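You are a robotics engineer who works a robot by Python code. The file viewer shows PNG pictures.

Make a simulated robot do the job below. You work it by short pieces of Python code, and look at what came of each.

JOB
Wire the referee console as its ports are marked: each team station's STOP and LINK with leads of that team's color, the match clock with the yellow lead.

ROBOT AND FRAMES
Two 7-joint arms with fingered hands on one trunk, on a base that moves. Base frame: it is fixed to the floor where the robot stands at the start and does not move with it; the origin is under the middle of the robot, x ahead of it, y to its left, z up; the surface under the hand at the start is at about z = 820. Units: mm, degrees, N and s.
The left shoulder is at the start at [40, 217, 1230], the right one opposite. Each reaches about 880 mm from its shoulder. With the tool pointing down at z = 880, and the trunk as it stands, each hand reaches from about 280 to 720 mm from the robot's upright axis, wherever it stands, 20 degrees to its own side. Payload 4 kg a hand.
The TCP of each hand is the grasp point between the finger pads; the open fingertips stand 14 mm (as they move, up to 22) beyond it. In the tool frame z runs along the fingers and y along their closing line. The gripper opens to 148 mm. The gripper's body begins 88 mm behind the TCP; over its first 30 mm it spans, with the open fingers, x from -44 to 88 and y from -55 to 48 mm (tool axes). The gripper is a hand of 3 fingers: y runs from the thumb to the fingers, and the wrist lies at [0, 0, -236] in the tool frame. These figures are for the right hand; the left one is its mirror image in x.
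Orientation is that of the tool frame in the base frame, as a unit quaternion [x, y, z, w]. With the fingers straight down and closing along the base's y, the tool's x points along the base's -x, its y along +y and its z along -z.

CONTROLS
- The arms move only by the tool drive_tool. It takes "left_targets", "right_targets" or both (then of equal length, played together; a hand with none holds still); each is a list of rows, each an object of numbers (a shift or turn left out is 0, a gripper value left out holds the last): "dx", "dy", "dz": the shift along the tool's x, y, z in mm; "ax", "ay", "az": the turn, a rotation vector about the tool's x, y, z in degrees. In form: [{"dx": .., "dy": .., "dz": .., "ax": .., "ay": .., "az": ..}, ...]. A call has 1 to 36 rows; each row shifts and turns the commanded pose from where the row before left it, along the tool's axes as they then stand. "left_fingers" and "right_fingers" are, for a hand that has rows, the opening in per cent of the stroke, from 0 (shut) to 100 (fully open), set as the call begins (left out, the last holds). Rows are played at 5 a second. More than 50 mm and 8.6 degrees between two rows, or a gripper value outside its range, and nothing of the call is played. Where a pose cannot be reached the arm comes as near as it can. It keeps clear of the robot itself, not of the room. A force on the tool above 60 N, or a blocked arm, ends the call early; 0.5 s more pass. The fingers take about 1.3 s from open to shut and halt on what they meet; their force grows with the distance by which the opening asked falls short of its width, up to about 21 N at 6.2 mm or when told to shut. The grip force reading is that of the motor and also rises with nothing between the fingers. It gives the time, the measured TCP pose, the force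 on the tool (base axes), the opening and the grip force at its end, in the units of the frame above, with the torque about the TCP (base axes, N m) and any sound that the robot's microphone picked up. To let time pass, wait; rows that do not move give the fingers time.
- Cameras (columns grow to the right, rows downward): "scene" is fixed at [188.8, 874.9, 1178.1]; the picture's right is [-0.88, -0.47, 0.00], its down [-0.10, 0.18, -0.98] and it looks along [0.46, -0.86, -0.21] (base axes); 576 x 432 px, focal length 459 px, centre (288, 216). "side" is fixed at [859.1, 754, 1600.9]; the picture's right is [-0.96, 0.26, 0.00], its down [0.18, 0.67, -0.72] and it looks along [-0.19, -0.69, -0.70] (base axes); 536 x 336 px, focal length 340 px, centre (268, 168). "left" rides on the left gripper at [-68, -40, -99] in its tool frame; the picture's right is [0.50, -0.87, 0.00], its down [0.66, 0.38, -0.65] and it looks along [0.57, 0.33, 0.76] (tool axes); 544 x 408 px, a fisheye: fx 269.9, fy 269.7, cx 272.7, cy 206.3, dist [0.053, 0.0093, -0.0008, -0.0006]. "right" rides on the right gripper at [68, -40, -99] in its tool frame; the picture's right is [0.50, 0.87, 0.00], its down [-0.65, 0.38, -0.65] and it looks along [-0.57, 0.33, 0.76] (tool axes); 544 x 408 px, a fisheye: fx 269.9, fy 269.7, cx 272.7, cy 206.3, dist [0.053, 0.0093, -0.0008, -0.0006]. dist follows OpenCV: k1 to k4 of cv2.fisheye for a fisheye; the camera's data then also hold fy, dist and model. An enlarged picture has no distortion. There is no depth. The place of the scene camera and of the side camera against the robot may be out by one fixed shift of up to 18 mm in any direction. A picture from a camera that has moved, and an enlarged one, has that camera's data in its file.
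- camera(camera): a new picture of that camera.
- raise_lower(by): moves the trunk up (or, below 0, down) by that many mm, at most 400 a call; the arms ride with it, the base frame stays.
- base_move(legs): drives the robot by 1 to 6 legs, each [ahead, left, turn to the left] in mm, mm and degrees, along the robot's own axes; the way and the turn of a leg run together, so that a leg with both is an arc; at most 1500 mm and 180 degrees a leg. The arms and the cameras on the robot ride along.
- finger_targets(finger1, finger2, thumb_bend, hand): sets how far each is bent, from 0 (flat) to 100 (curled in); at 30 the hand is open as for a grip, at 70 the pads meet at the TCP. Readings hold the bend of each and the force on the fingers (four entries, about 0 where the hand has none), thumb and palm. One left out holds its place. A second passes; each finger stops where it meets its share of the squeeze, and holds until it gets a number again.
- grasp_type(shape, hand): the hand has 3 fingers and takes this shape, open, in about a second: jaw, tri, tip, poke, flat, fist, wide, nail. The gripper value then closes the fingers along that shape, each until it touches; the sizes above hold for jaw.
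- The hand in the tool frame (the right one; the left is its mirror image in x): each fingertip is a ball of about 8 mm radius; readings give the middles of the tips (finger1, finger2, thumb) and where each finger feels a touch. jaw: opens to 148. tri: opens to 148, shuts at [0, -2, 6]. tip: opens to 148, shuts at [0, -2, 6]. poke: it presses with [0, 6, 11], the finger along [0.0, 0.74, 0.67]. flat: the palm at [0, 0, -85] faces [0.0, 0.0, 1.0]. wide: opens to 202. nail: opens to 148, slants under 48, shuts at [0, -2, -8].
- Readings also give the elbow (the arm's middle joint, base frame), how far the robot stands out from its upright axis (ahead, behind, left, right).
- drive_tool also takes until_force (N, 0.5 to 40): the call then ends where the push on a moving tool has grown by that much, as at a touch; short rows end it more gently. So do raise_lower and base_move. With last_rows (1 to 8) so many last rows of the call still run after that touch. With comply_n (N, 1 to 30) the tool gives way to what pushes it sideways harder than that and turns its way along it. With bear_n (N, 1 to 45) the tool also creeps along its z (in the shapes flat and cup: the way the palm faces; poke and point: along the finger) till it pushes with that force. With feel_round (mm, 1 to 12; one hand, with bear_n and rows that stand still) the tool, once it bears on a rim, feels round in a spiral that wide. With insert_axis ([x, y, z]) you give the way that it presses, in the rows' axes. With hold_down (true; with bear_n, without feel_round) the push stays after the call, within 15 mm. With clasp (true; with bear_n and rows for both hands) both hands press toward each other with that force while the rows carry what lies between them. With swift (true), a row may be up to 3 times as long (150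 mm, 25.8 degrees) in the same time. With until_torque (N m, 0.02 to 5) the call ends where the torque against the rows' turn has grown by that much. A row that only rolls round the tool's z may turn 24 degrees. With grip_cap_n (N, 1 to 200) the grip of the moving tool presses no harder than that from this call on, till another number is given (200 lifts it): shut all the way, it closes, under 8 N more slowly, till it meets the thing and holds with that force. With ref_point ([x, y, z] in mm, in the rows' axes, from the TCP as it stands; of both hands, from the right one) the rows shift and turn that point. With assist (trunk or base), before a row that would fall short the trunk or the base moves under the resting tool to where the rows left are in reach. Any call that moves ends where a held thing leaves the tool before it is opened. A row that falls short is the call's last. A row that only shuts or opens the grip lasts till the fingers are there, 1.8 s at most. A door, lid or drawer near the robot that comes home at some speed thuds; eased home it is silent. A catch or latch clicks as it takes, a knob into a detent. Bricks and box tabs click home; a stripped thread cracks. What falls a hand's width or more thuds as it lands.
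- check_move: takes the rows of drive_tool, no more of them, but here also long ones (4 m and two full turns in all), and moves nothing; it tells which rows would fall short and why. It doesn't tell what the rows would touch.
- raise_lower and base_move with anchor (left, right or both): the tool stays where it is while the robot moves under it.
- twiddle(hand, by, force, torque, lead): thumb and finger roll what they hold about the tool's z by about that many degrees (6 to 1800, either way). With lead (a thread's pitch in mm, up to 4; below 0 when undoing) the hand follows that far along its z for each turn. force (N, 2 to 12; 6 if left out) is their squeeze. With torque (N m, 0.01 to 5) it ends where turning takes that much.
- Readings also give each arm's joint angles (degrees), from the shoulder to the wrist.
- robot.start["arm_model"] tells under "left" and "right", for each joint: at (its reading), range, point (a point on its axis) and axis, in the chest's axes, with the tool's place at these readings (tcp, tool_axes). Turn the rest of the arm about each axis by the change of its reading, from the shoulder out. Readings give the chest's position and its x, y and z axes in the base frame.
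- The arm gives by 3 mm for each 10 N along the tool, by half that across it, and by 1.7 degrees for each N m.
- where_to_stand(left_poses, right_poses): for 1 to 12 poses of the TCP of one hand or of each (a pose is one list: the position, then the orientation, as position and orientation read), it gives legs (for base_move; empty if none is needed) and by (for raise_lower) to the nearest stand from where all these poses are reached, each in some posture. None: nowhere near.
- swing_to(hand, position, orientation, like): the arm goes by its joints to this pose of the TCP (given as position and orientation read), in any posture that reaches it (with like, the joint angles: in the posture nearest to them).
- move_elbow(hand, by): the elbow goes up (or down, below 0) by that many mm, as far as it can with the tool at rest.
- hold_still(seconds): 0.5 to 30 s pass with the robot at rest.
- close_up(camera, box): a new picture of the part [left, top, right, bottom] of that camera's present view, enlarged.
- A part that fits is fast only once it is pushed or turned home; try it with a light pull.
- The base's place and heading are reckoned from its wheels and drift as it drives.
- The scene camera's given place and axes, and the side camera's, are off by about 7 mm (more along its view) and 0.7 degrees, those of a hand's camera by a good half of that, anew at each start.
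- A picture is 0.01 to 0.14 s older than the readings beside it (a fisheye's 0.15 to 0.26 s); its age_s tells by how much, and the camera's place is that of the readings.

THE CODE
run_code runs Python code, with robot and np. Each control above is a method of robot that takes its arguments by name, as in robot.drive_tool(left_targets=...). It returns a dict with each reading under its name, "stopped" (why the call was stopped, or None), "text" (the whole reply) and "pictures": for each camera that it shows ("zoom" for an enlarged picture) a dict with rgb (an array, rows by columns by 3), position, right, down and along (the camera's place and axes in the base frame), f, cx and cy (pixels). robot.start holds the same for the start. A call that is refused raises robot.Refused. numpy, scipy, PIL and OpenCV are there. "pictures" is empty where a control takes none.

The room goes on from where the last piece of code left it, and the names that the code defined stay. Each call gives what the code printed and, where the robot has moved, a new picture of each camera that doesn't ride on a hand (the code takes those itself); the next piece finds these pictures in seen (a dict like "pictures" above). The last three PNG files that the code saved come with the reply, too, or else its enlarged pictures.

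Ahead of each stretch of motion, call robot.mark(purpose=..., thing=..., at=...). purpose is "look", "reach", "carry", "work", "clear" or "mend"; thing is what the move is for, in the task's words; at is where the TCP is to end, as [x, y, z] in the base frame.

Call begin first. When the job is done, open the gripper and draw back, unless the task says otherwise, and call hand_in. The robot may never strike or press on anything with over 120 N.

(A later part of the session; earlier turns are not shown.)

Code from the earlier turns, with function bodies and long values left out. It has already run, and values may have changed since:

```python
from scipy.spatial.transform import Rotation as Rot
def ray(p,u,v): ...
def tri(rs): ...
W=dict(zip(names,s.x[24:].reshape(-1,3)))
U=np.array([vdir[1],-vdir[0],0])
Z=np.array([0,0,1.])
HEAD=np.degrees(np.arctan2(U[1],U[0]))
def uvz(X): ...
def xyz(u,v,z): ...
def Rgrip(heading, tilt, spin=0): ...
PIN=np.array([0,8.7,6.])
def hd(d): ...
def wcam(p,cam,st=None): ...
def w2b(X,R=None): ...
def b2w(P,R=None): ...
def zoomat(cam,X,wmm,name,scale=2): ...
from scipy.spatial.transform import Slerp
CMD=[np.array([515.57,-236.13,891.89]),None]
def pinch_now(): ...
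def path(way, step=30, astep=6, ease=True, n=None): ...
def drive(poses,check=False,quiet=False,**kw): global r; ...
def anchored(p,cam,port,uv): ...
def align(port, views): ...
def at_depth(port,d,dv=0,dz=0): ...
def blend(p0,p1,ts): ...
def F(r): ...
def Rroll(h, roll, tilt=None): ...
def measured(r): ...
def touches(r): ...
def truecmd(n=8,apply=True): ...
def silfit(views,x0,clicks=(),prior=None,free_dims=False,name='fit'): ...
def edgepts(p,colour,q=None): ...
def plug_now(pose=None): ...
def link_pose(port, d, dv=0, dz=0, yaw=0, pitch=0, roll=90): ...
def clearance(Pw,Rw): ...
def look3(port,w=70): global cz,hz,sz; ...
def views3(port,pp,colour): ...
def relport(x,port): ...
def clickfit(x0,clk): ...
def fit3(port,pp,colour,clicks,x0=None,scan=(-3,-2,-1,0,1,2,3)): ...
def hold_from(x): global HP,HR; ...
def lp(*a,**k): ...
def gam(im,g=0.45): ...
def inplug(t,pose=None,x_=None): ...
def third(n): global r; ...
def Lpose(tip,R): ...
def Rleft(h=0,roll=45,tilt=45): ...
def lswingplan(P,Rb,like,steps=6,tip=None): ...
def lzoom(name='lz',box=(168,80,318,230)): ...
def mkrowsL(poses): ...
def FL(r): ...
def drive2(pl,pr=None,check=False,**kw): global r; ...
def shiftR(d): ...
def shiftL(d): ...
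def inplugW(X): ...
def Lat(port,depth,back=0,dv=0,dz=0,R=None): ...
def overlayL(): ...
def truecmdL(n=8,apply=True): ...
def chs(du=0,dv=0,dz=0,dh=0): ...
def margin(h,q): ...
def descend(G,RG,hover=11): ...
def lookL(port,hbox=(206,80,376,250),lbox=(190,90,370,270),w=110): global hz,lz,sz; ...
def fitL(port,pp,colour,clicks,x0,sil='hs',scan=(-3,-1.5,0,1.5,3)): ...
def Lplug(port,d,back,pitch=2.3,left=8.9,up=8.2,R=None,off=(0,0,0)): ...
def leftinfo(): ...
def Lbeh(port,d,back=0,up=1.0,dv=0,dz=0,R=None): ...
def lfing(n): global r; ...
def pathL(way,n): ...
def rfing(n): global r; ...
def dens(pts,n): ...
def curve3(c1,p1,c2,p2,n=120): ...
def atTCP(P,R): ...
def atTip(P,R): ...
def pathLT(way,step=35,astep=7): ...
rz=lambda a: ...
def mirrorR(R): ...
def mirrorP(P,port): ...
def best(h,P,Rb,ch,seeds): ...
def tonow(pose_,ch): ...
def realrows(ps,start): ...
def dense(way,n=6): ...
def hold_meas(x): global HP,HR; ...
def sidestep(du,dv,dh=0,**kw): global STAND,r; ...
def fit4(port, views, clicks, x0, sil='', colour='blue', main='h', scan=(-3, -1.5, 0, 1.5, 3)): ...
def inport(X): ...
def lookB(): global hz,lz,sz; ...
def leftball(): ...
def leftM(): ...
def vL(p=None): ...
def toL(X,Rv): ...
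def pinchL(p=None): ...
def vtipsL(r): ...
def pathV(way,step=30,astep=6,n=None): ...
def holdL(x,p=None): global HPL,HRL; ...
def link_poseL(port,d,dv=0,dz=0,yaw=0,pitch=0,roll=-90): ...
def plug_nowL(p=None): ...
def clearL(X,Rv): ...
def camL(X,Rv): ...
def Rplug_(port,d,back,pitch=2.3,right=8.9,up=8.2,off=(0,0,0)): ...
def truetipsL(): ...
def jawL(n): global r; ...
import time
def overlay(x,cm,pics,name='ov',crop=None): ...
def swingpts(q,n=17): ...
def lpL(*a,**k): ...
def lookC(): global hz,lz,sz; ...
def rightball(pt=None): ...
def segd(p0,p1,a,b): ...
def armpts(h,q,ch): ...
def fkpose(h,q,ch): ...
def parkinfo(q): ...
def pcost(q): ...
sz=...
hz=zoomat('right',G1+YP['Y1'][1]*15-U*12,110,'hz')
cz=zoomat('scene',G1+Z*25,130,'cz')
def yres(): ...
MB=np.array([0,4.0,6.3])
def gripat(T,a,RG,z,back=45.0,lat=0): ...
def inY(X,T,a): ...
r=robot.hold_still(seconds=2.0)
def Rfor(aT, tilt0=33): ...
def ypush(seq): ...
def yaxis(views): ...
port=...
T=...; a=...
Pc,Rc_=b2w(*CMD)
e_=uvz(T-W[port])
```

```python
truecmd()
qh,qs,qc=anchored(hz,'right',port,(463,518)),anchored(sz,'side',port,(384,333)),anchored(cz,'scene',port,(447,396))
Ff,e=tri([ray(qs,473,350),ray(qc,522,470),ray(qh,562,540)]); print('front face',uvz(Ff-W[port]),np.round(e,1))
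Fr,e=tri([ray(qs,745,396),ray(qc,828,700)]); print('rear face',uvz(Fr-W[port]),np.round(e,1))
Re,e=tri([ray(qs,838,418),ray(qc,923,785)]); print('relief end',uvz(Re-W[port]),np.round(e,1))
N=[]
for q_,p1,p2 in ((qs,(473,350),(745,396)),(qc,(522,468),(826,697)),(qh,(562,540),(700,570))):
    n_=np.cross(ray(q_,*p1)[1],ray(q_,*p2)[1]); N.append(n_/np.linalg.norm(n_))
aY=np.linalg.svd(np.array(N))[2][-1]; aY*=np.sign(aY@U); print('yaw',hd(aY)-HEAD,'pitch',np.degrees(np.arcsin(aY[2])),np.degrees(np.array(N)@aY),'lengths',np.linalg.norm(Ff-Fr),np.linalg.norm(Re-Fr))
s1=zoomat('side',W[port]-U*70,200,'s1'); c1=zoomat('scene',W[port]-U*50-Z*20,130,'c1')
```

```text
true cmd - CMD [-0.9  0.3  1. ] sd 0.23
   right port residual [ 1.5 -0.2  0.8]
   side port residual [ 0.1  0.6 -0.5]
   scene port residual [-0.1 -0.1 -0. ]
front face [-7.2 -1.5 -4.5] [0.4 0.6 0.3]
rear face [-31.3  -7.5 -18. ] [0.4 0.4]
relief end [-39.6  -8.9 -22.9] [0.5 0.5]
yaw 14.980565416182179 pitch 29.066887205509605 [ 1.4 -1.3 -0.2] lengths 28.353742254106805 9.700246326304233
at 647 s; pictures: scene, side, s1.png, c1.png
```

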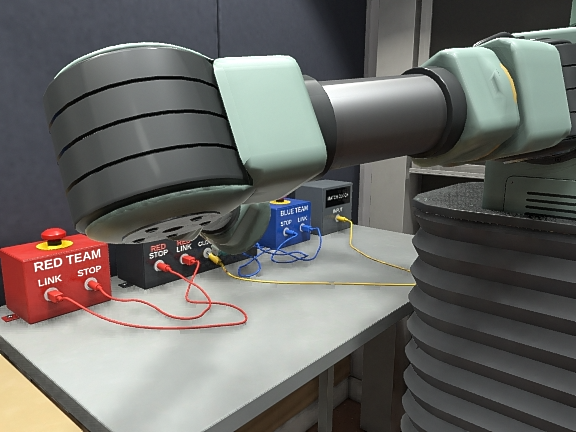

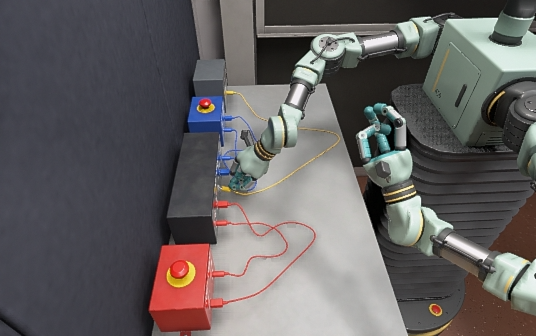

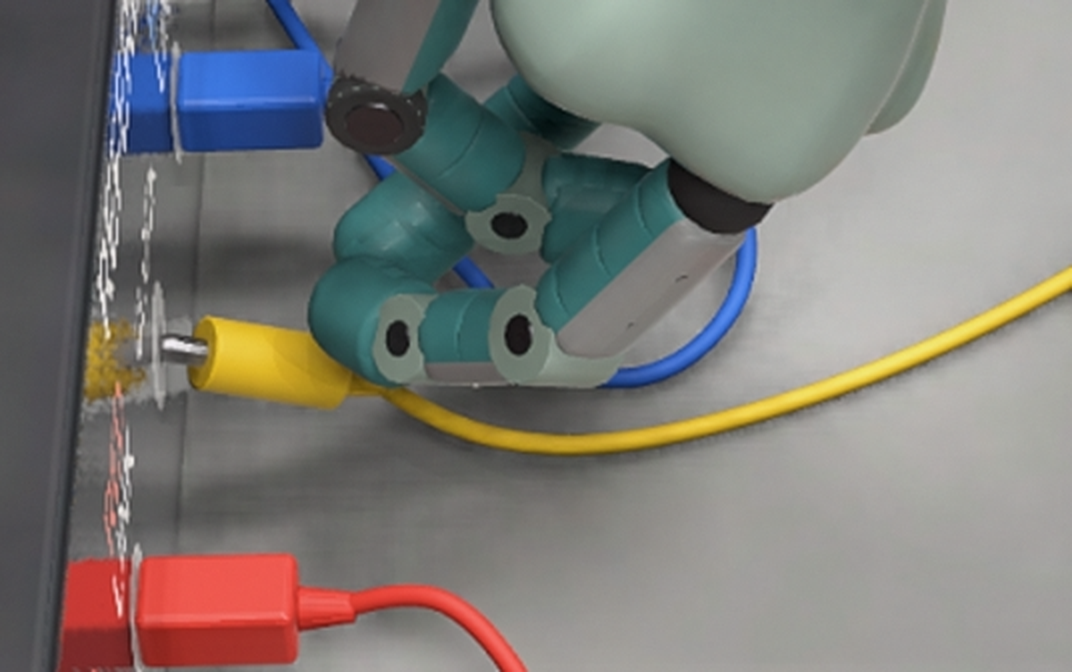

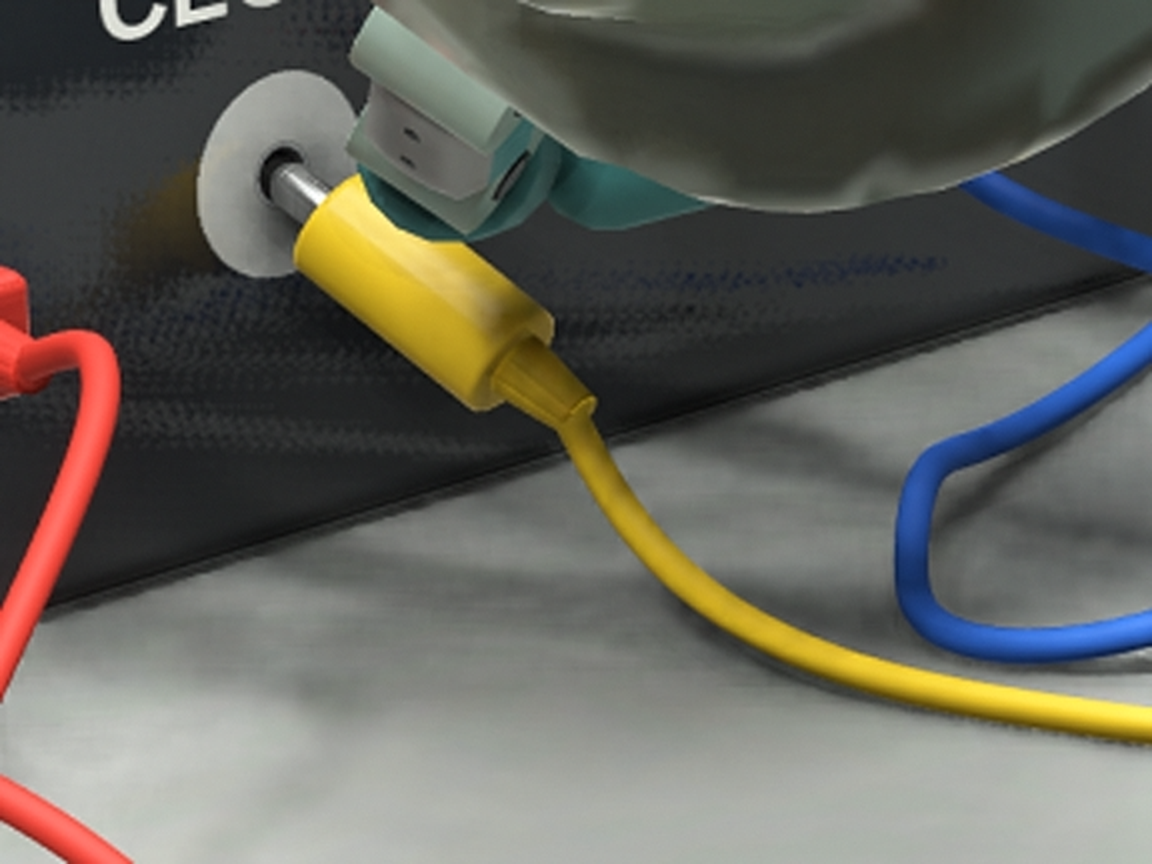

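```python
aY=(Ff-Re)/np.linalg.norm(Ff-Re); MG=Fr-aY*7.6; MG=MG+((Re-MG)-aY*((Re-MG)@aY))*0.7; upY=Z-aY*(aY@Z); upY/=np.linalg.norm(upY); print(uvz(MG),uvz(aY))
RGc=Rroll(2,0.5,61); offH=xyz(1.5,-1.0,0.5)
def atM(M,R): return w2b(M-offH-R@MB,R)
tg=atM(MG+upY*13,RGc); Pw,Rw=b2w(*tg); X0,R0=pinch_now()
ps=path([(X0+xyz(-7,-4,-3),Slerp([0,1],Rot.from_matrix([R0,RGc]))(0.5).as_matrix()),(Pw+Rw@PIN,RGc)],step=10,astep=5); ps+=[ps[-1]]; print(len(ps))
for p_ in ps[::2]+[atM(MG,RGc)]:
    Pw,Rw=b2w(*p_); print([uvz(Pw+Rw@np.array(t)).round().tolist() for t in ((15,8.3,6),(-15,8.3,6),(37.5,22,-37),(-37.5,22,-37),(31,18,-86))])
drive(ps,check=True)
robot.mark(purpose='mend',thing='yellow plug that slipped at the console CLOCK port',at=list(map(float,atM(MG,RGc)[0])))
rfing(65.5)
drive(ps); F(r); touches(r); time.sleep(0.3)
def lookZ(C,w=70):
    global hz,sz,cz
    hz=zoomat('right',C,w,'hz'); sz=zoomat('side',C,w+30,'sz'); cz=zoomat('scene',C,w+15,'cz')
CZ=W[port]-U*28-Z*8; lookZ(CZ)
```

```text
[748.  238.8 842.9] [0.9 0.2 0.5]
8
[[733.0, 231.0, 872.0], [736.0, 261.0, 872.0], [694.0, 211.0, 897.0], [701.0, 286.0, 897.0], [668.0, 220.0, 939.0]]
[[730.0, 228.0, 870.0], [731.0, 258.0, 870.0], [688.0, 207.0, 890.0], [692.0, 282.0, 890.0], [656.0, 215.0, 927.0]]
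[[732.0, 225.0, 862.0], [732.0, 255.0, 862.0], [689.0, 203.0, 875.0], [689.0, 278.0, 876.0], [652.0, 209.0, 907.0]]
[[739.0, 223.0, 850.0], [737.0, 253.0, 850.0], [695.0, 199.0, 859.0], [692.0, 274.0, 859.0], [654.0, 204.0, 886.0]]
[[745.0, 225.0, 839.0], [744.0, 255.0, 839.0], [701.0, 201.0, 847.0], [699.0, 276.0, 848.0], [660.0, 205.0, 875.0]]
check: every row is in reach
right fingertips at the last pose, as now bent (base frame): [[775.0, 66.0, 856.0], [778.0, 79.0, 859.0], [724.0, 84.0, 857.0]]
   t 648.0 [65.0, 65.0, 100.0] [[15.1, 7.8, 5.9], [-14.8, 8.5, 5.6]] ff [0.1, 0.0, 0.1, 0.0, 0.0, 0.1]
   force u,v,z [0.1 0.2 0.1]
t 649.9 stop None P [774.1  75.8 859. ] uvz [738.1 245.3 859. ] F [-0.5, 0.4, 0.7] T [-0.02, 0.02, -0.02] q [  83.   -1. -121.   78.   43.  -79.  -42.] base [101.3, 167.7, -12.5]
   bend [65.0, 65.0, 100.0] ff [0.1, 0.0, 0.0, 0.0, 0.1, 0.1] tips [[15.0, 8.9, 6.2], [-14.8, 8.5, 5.6], [-0.3, 27.7, -37.8]] grip 0.1
   > right joints allow a turn about the tool's z of: [250.0, -140.0]
   pinch uvz [738.  238.7 849.1] meas-cmd [ 0.3  0.3 -0.7] rot [ 0.1  0.2 -0. ]
   force u,v,z [-0.6  0.3  0.7]
at 650 s; pictures: scene, side, hz.png, sz.png, cz.png
```

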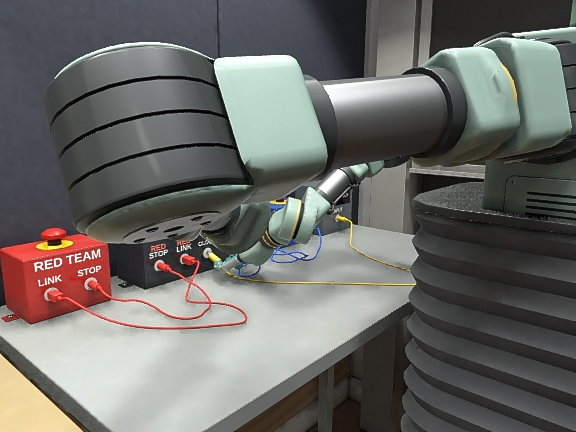

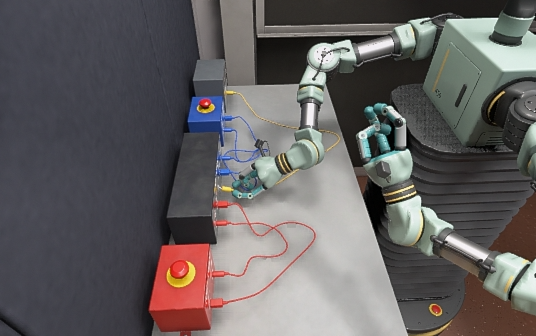

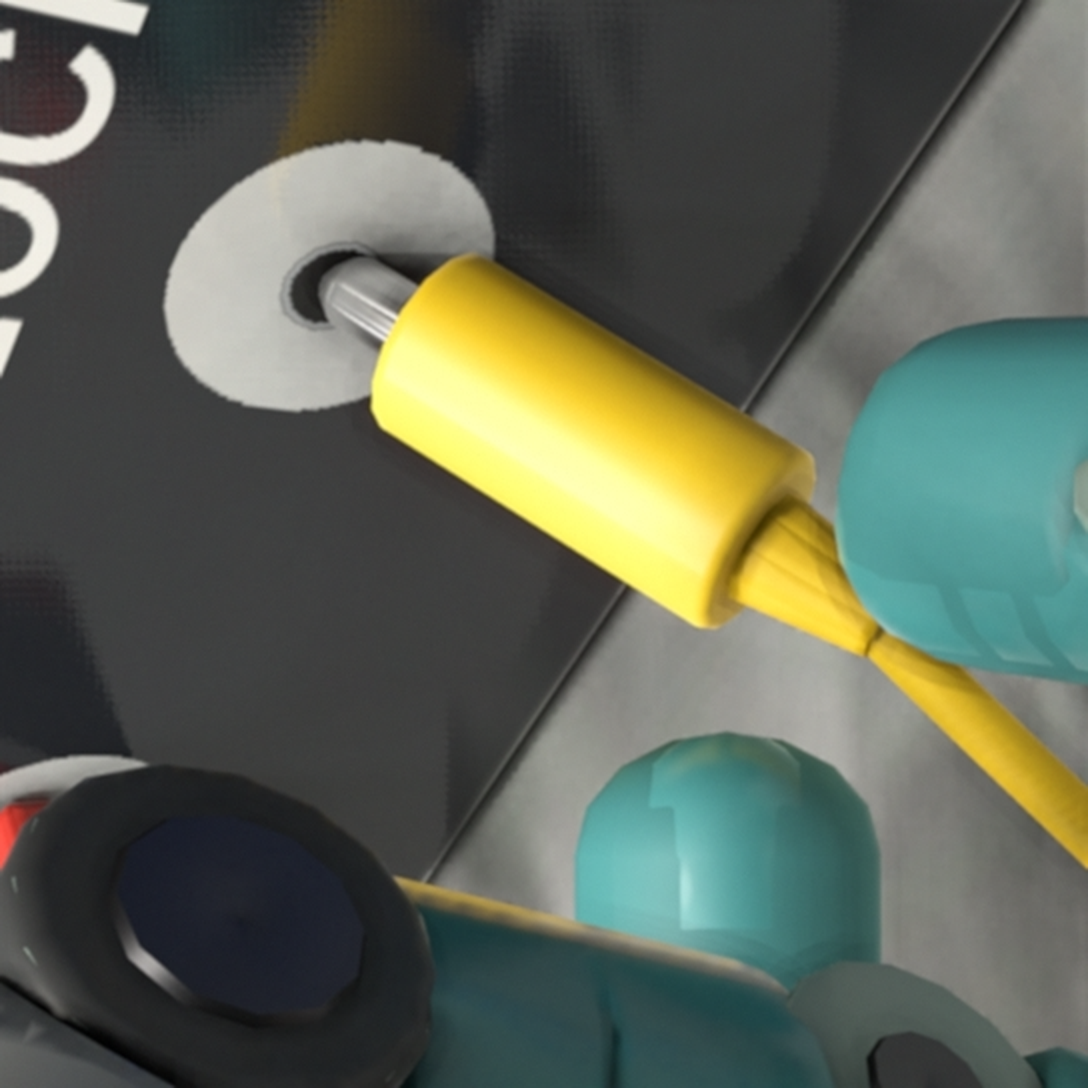

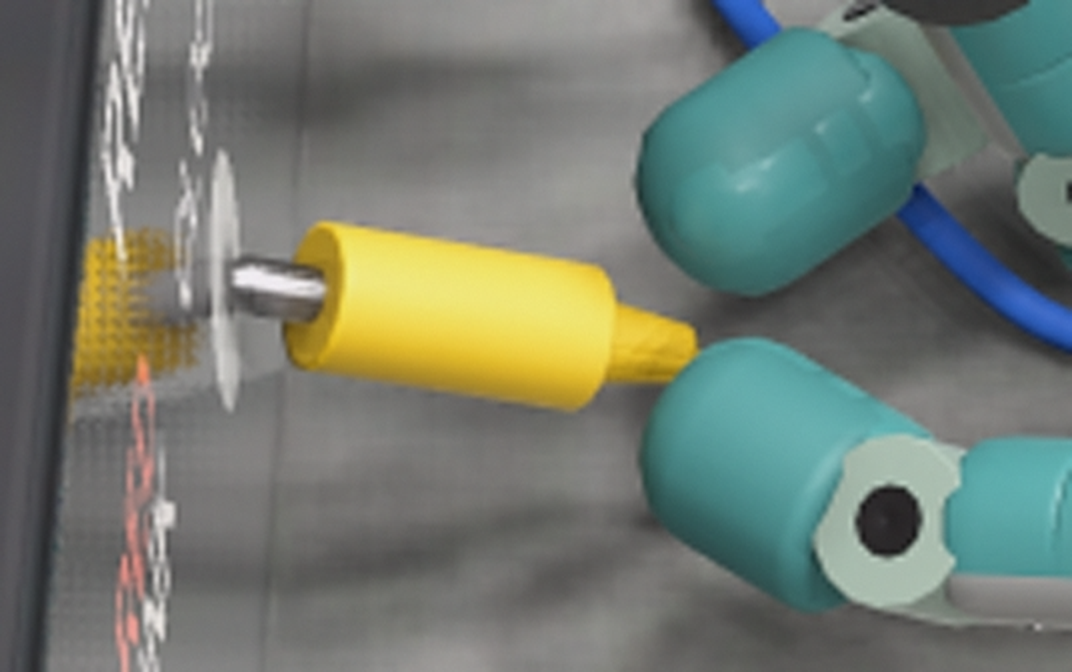

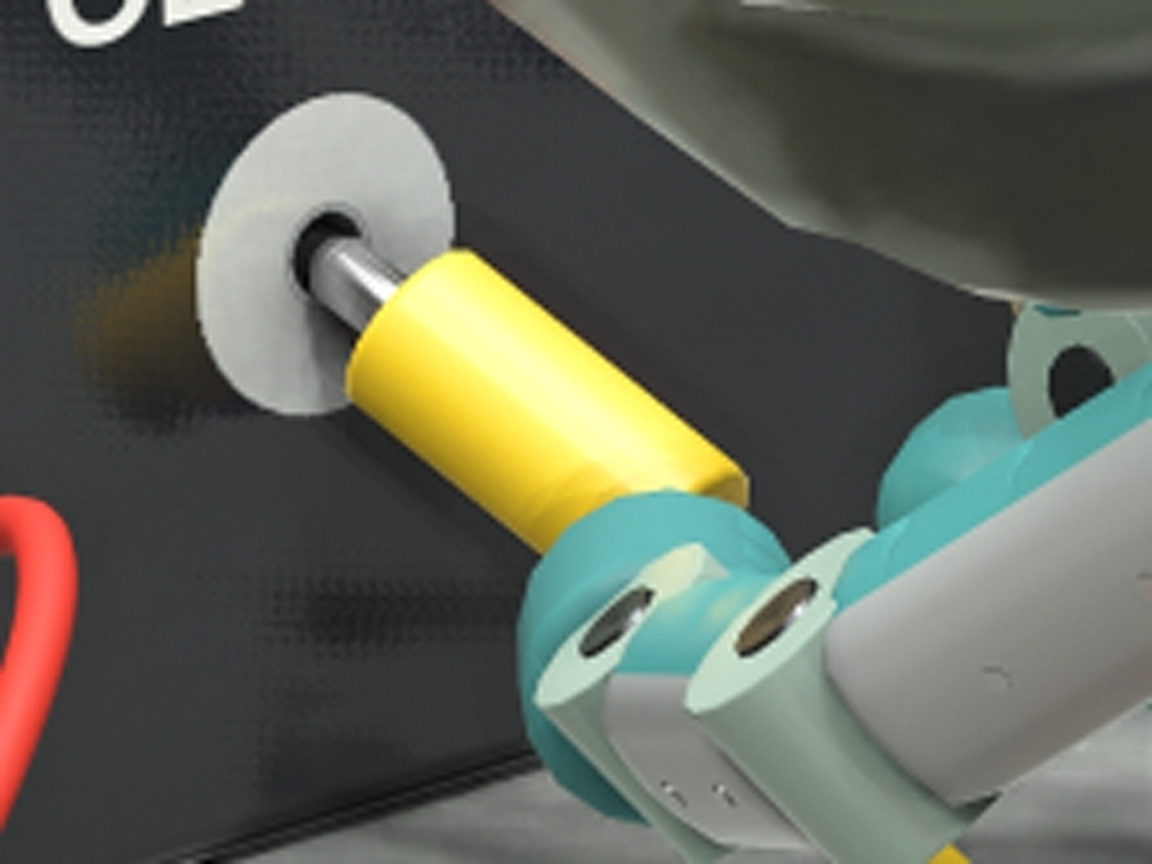

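```python
truecmd()
qh,qs,qc=anchored(hz,'right',port,(331,286)),anchored(sz,'side',port,(226,281)),anchored(cz,'scene',port,(327,253))
Re2,e=tri([ray(qs,690,352),ray(qh,876,640)]); print('relief end',uvz(Re2-W[port]),np.round(e,1),'before',uvz(Re-W[port]))
Fr2,e=tri([ray(qs,584,338),ray(qh,762,543)]); print('rear face',uvz(Fr2-W[port]),np.round(e,1),'before',uvz(Fr-W[port]))
B1,e1=tri([ray(qs,743,190),ray(qh,1005,490),ray(qc,1010,520)]); B2,e2=tri([ray(qs,750,447),ray(qh,728,885),ray(qc,670,640)])
print('f1',uvz(B1-W[port]),np.round(e1,1),'f2',uvz(B2-W[port]),np.round(e2,1),'mid',uvz((B1+B2)/2-W[port]))
Pm,Rm=b2w(*measured(r)); Pc,Rc_=b2w(*CMD); to=np.array([0,8.5,5.9]); off=qh['position']-wcam(hz,'right')['position']
print('meas',uvz(Pm+Rm@to-W[port]),'anchored',uvz(Pm+Rm@to+off-W[port]),'cmd',uvz(Pc+Rc_@to-W[port]))
print('wanted open mid',uvz(MG+RGc@(to-MB)-W[port]))
```

```text
true cmd - CMD [-0.2 -0.7 -0.6] sd 0.23
   right port residual [ 0.9 -0.7  0.6]
   side port residual [ 0.1  0.5 -0.5]
   scene port residual [ 0.1  0.1 -0. ]
relief end [-40.8  -9.1 -22.2] [0.2 0.2] before [-39.6  -8.9 -22.9]
rear face [-31.2  -7.9 -18.3] [0.1 0.1] before [-31.3  -7.5 -18. ]
f1 [-45.3 -26.1 -17.5] [0.6 0.4 0.4] f2 [-47.5   8.3 -17.1] [0.7 0.5 0.4] mid [-46.4  -8.9 -17.3]
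meas [-47.8  -8.7 -15.4] anchored [-46.9  -9.4 -14.8] cmd [-48.2  -9.8 -15.3]
wanted open mid [-40.4  -8.7 -25.6]
at 650 s; pictures: scene, side
```

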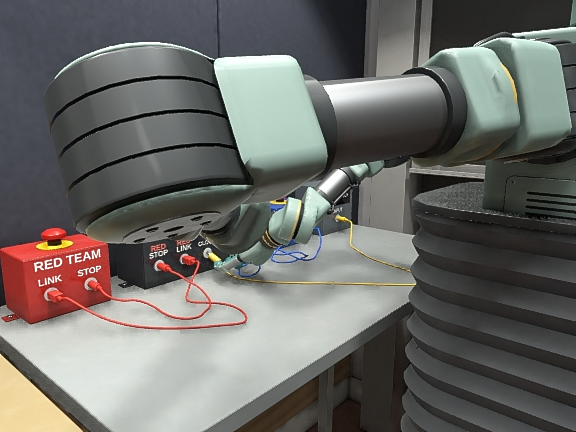

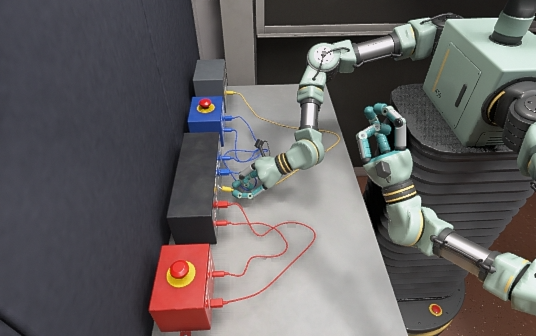

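```python
d=xyz(6.6,0.8,-9.9)
drive([shiftR(d*k-U*np.sin(np.pi*k)*0.8) for k in (0.2,0.45,0.7,0.9,1,1)],quiet=True); F(r); touches(r)
rfing(67.7); time.sleep(0.3); lookZ(CZ)
```

```text
pinch uvz [745.1 238.3 837.8] meas-cmd [ 0.9 -0.4 -1.4] rot [ 0.1  0.2 -0.1]
   force u,v,z [0.3 1.3 0.4]
   t 652.4 [67.0, 67.0, 100.0] [[11.6, 7.1, 6.2], [-12.0, 7.6, 6.4]] ff [0.1, 0.0, 0.0, 0.0, 0.0, 0.0]
   force u,v,z [ 0.1  0.  -0.1]
at 652 s; pictures: scene, side, hz.png, sz.png, cz.png
```

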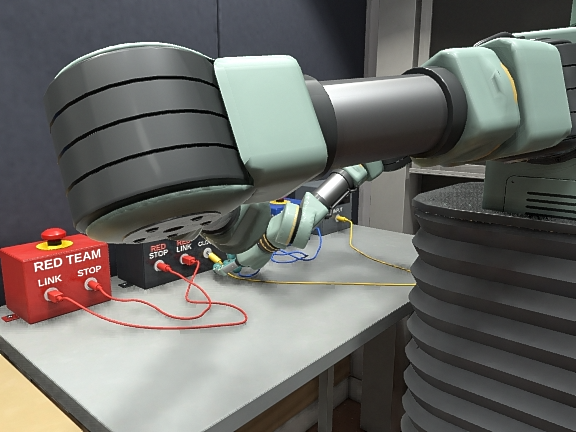

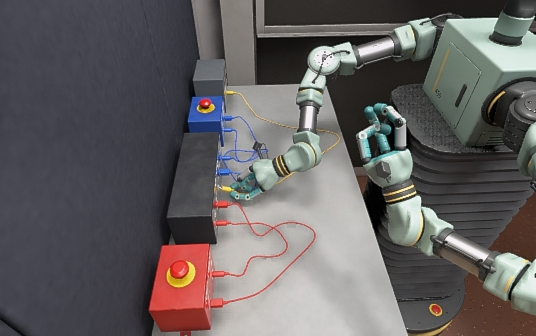

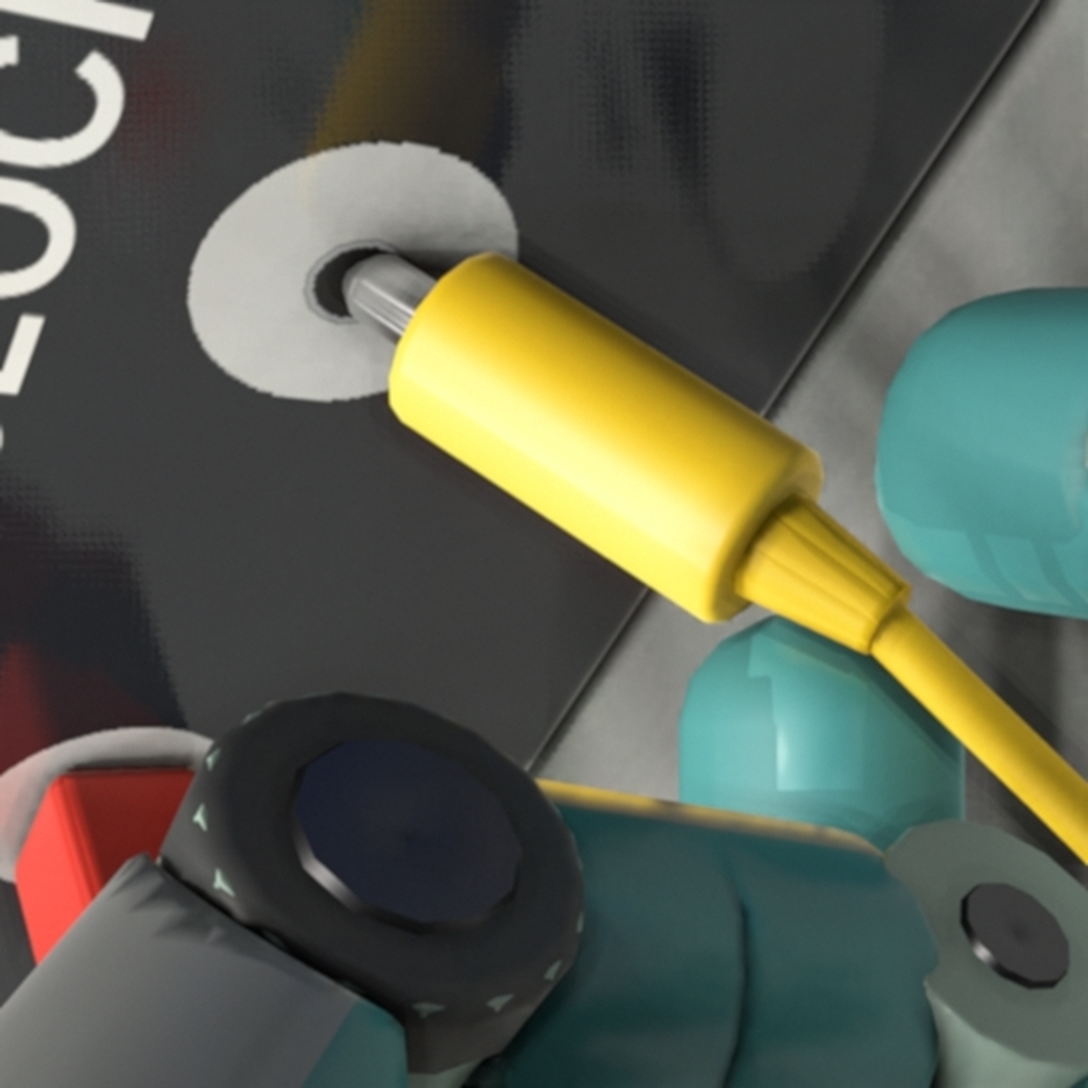

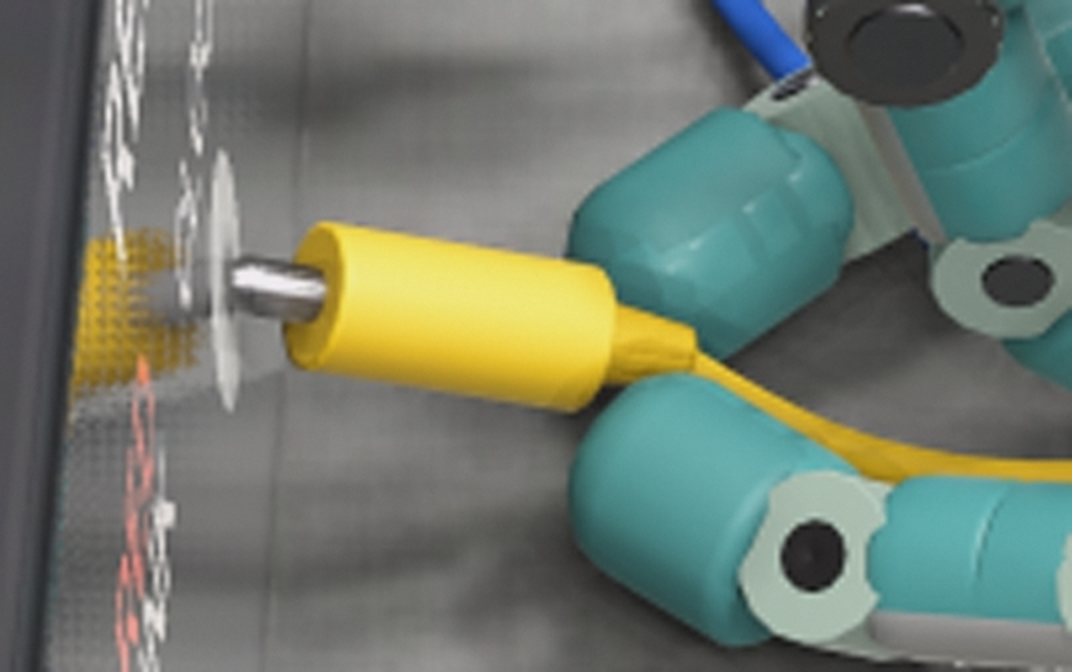

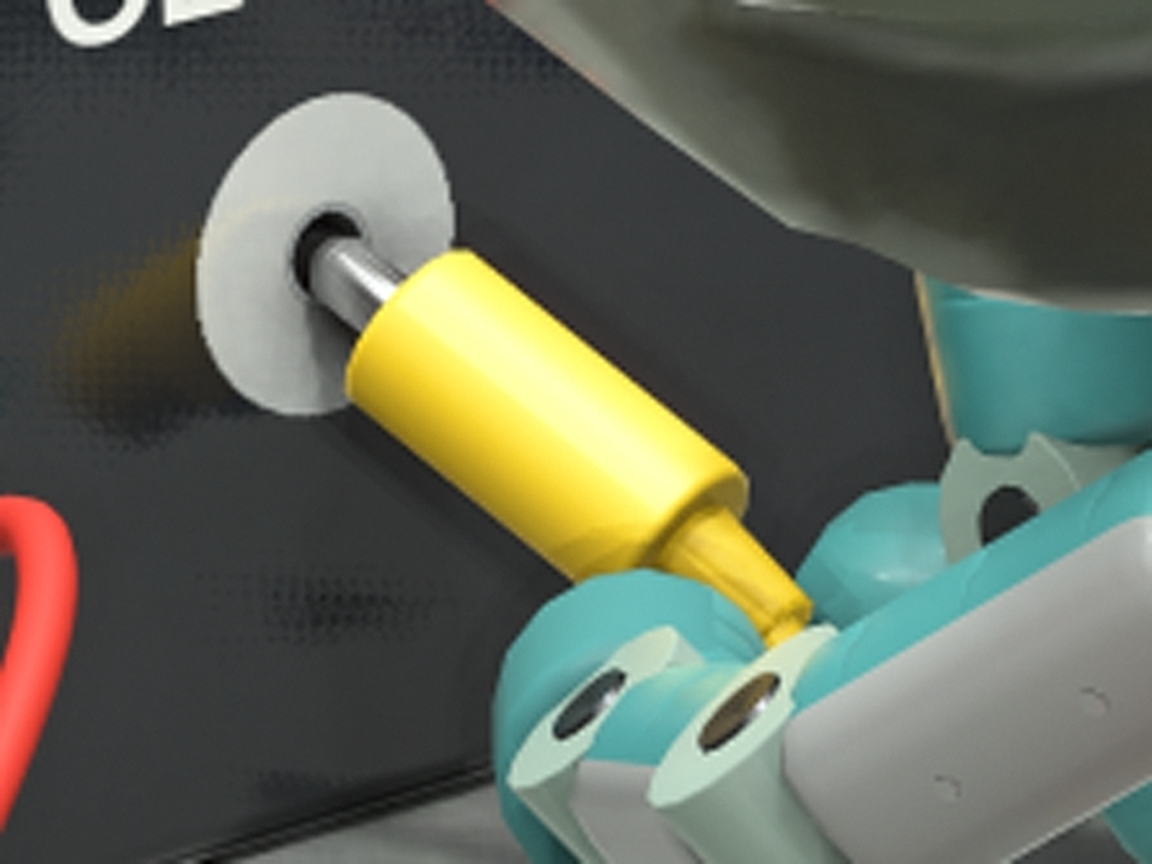

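```python
truecmd()
qh,qs=anchored(hz,'right',port,(355,282)),anchored(sz,'side',port,(226,281))
Re2,e=tri([ray(qs,690,352),ray(qh,889,620)]); Fr2,e2=tri([ray(qs,584,338),ray(qh,766,540)]); print(uvz(Re2-W[port]),uvz(Fr2-W[port]),e,e2)
Pm,Rm=b2w(*measured(r)); off=qh['position']-wcam(hz,'right')['position']; Pa=Pm+off
aY=(Ff-Re2)/np.linalg.norm(Ff-Re2); upY=Z-aY*(aY@Z); upY/=np.linalg.norm(upY); lfY=np.cross(upY,aY)
for y_ in (7.2,5.5,4.0):
    d=Pa+Rm@np.array([0,y_,6.2])-Fr2; print('mid at y',y_,': along %.1f left %.1f up %.1f'%(d@aY,d@lfY,d@upY))
B1,e1=tri([ray(qs,673,258),ray(qh,1043,459)]); B2,e2=tri([ray(qs,679,483),ray(qh,822,760),ray(qc,645,720)])
for B in (B1,B2,(B1+B2)/2): d=B-Fr2; print('visual: along %.1f left %.1f up %.1f'%(d@aY,d@lfY,d@upY))
```

```text
true cmd - CMD [ 0.1 -0.4  0.8] sd 0.24
   right port residual [ 1.  -0.5  1. ]
   side port residual [ 0.1  0.5 -0.5]
[-40.4  -9.6 -22.5] [-31.1  -7.4 -17.7] [0.2671999273077201, 0.2671999273077572] [0.023267901078556263, 0.02326790107884225]
mid at y 7.2 : along -10.2 left -0.4 up -2.3
mid at y 5.5 : along -8.8 left -0.6 up -1.4
mid at y 4.0 : along -7.6 left -0.7 up -0.5
visual: along -14.0 left -14.8 up -1.9
visual: along -8.9 left 14.0 up -4.2
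visual: along -11.5 left -0.4 up -3.1
at 652 s; pictures: scene, side
```

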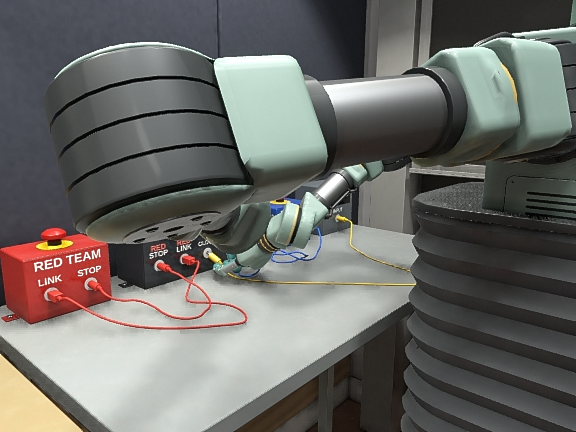

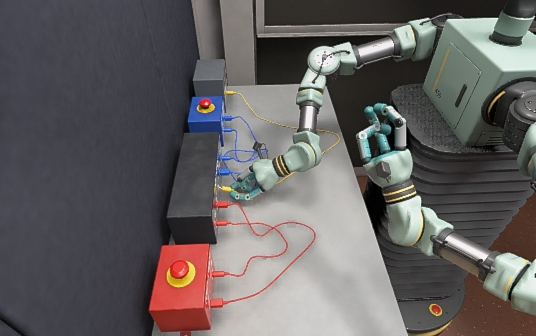

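```python
d=aY*0.8+upY*1.0+lfY*0.5
drive([shiftR(d*k) for k in (0.6,1,1)],quiet=True)
rfing(71); time.sleep(0.3); lookZ(CZ)
```

```text
pinch uvz [744.9 238.  840.5] meas-cmd [ 0.3 -0.7 -0.8] rot [ 0.   0.2 -0.1]
   t 654.5 [69.0, 69.0, 100.0] [[8.9, 2.4, 5.6], [-9.4, 3.7, 5.6]] ff [8.9, 8.9, 0.0, 0.0, 0.0, 0.0]
   touch f1 x 2.8 down 6.5 fwd 0.4
   touch f2 x -4.4 down 6.5 fwd 1.6
   force u,v,z [-1.8  0.1 -0.1]
at 655 s; pictures: scene, side, hz.png, sz.png, cz.png
```

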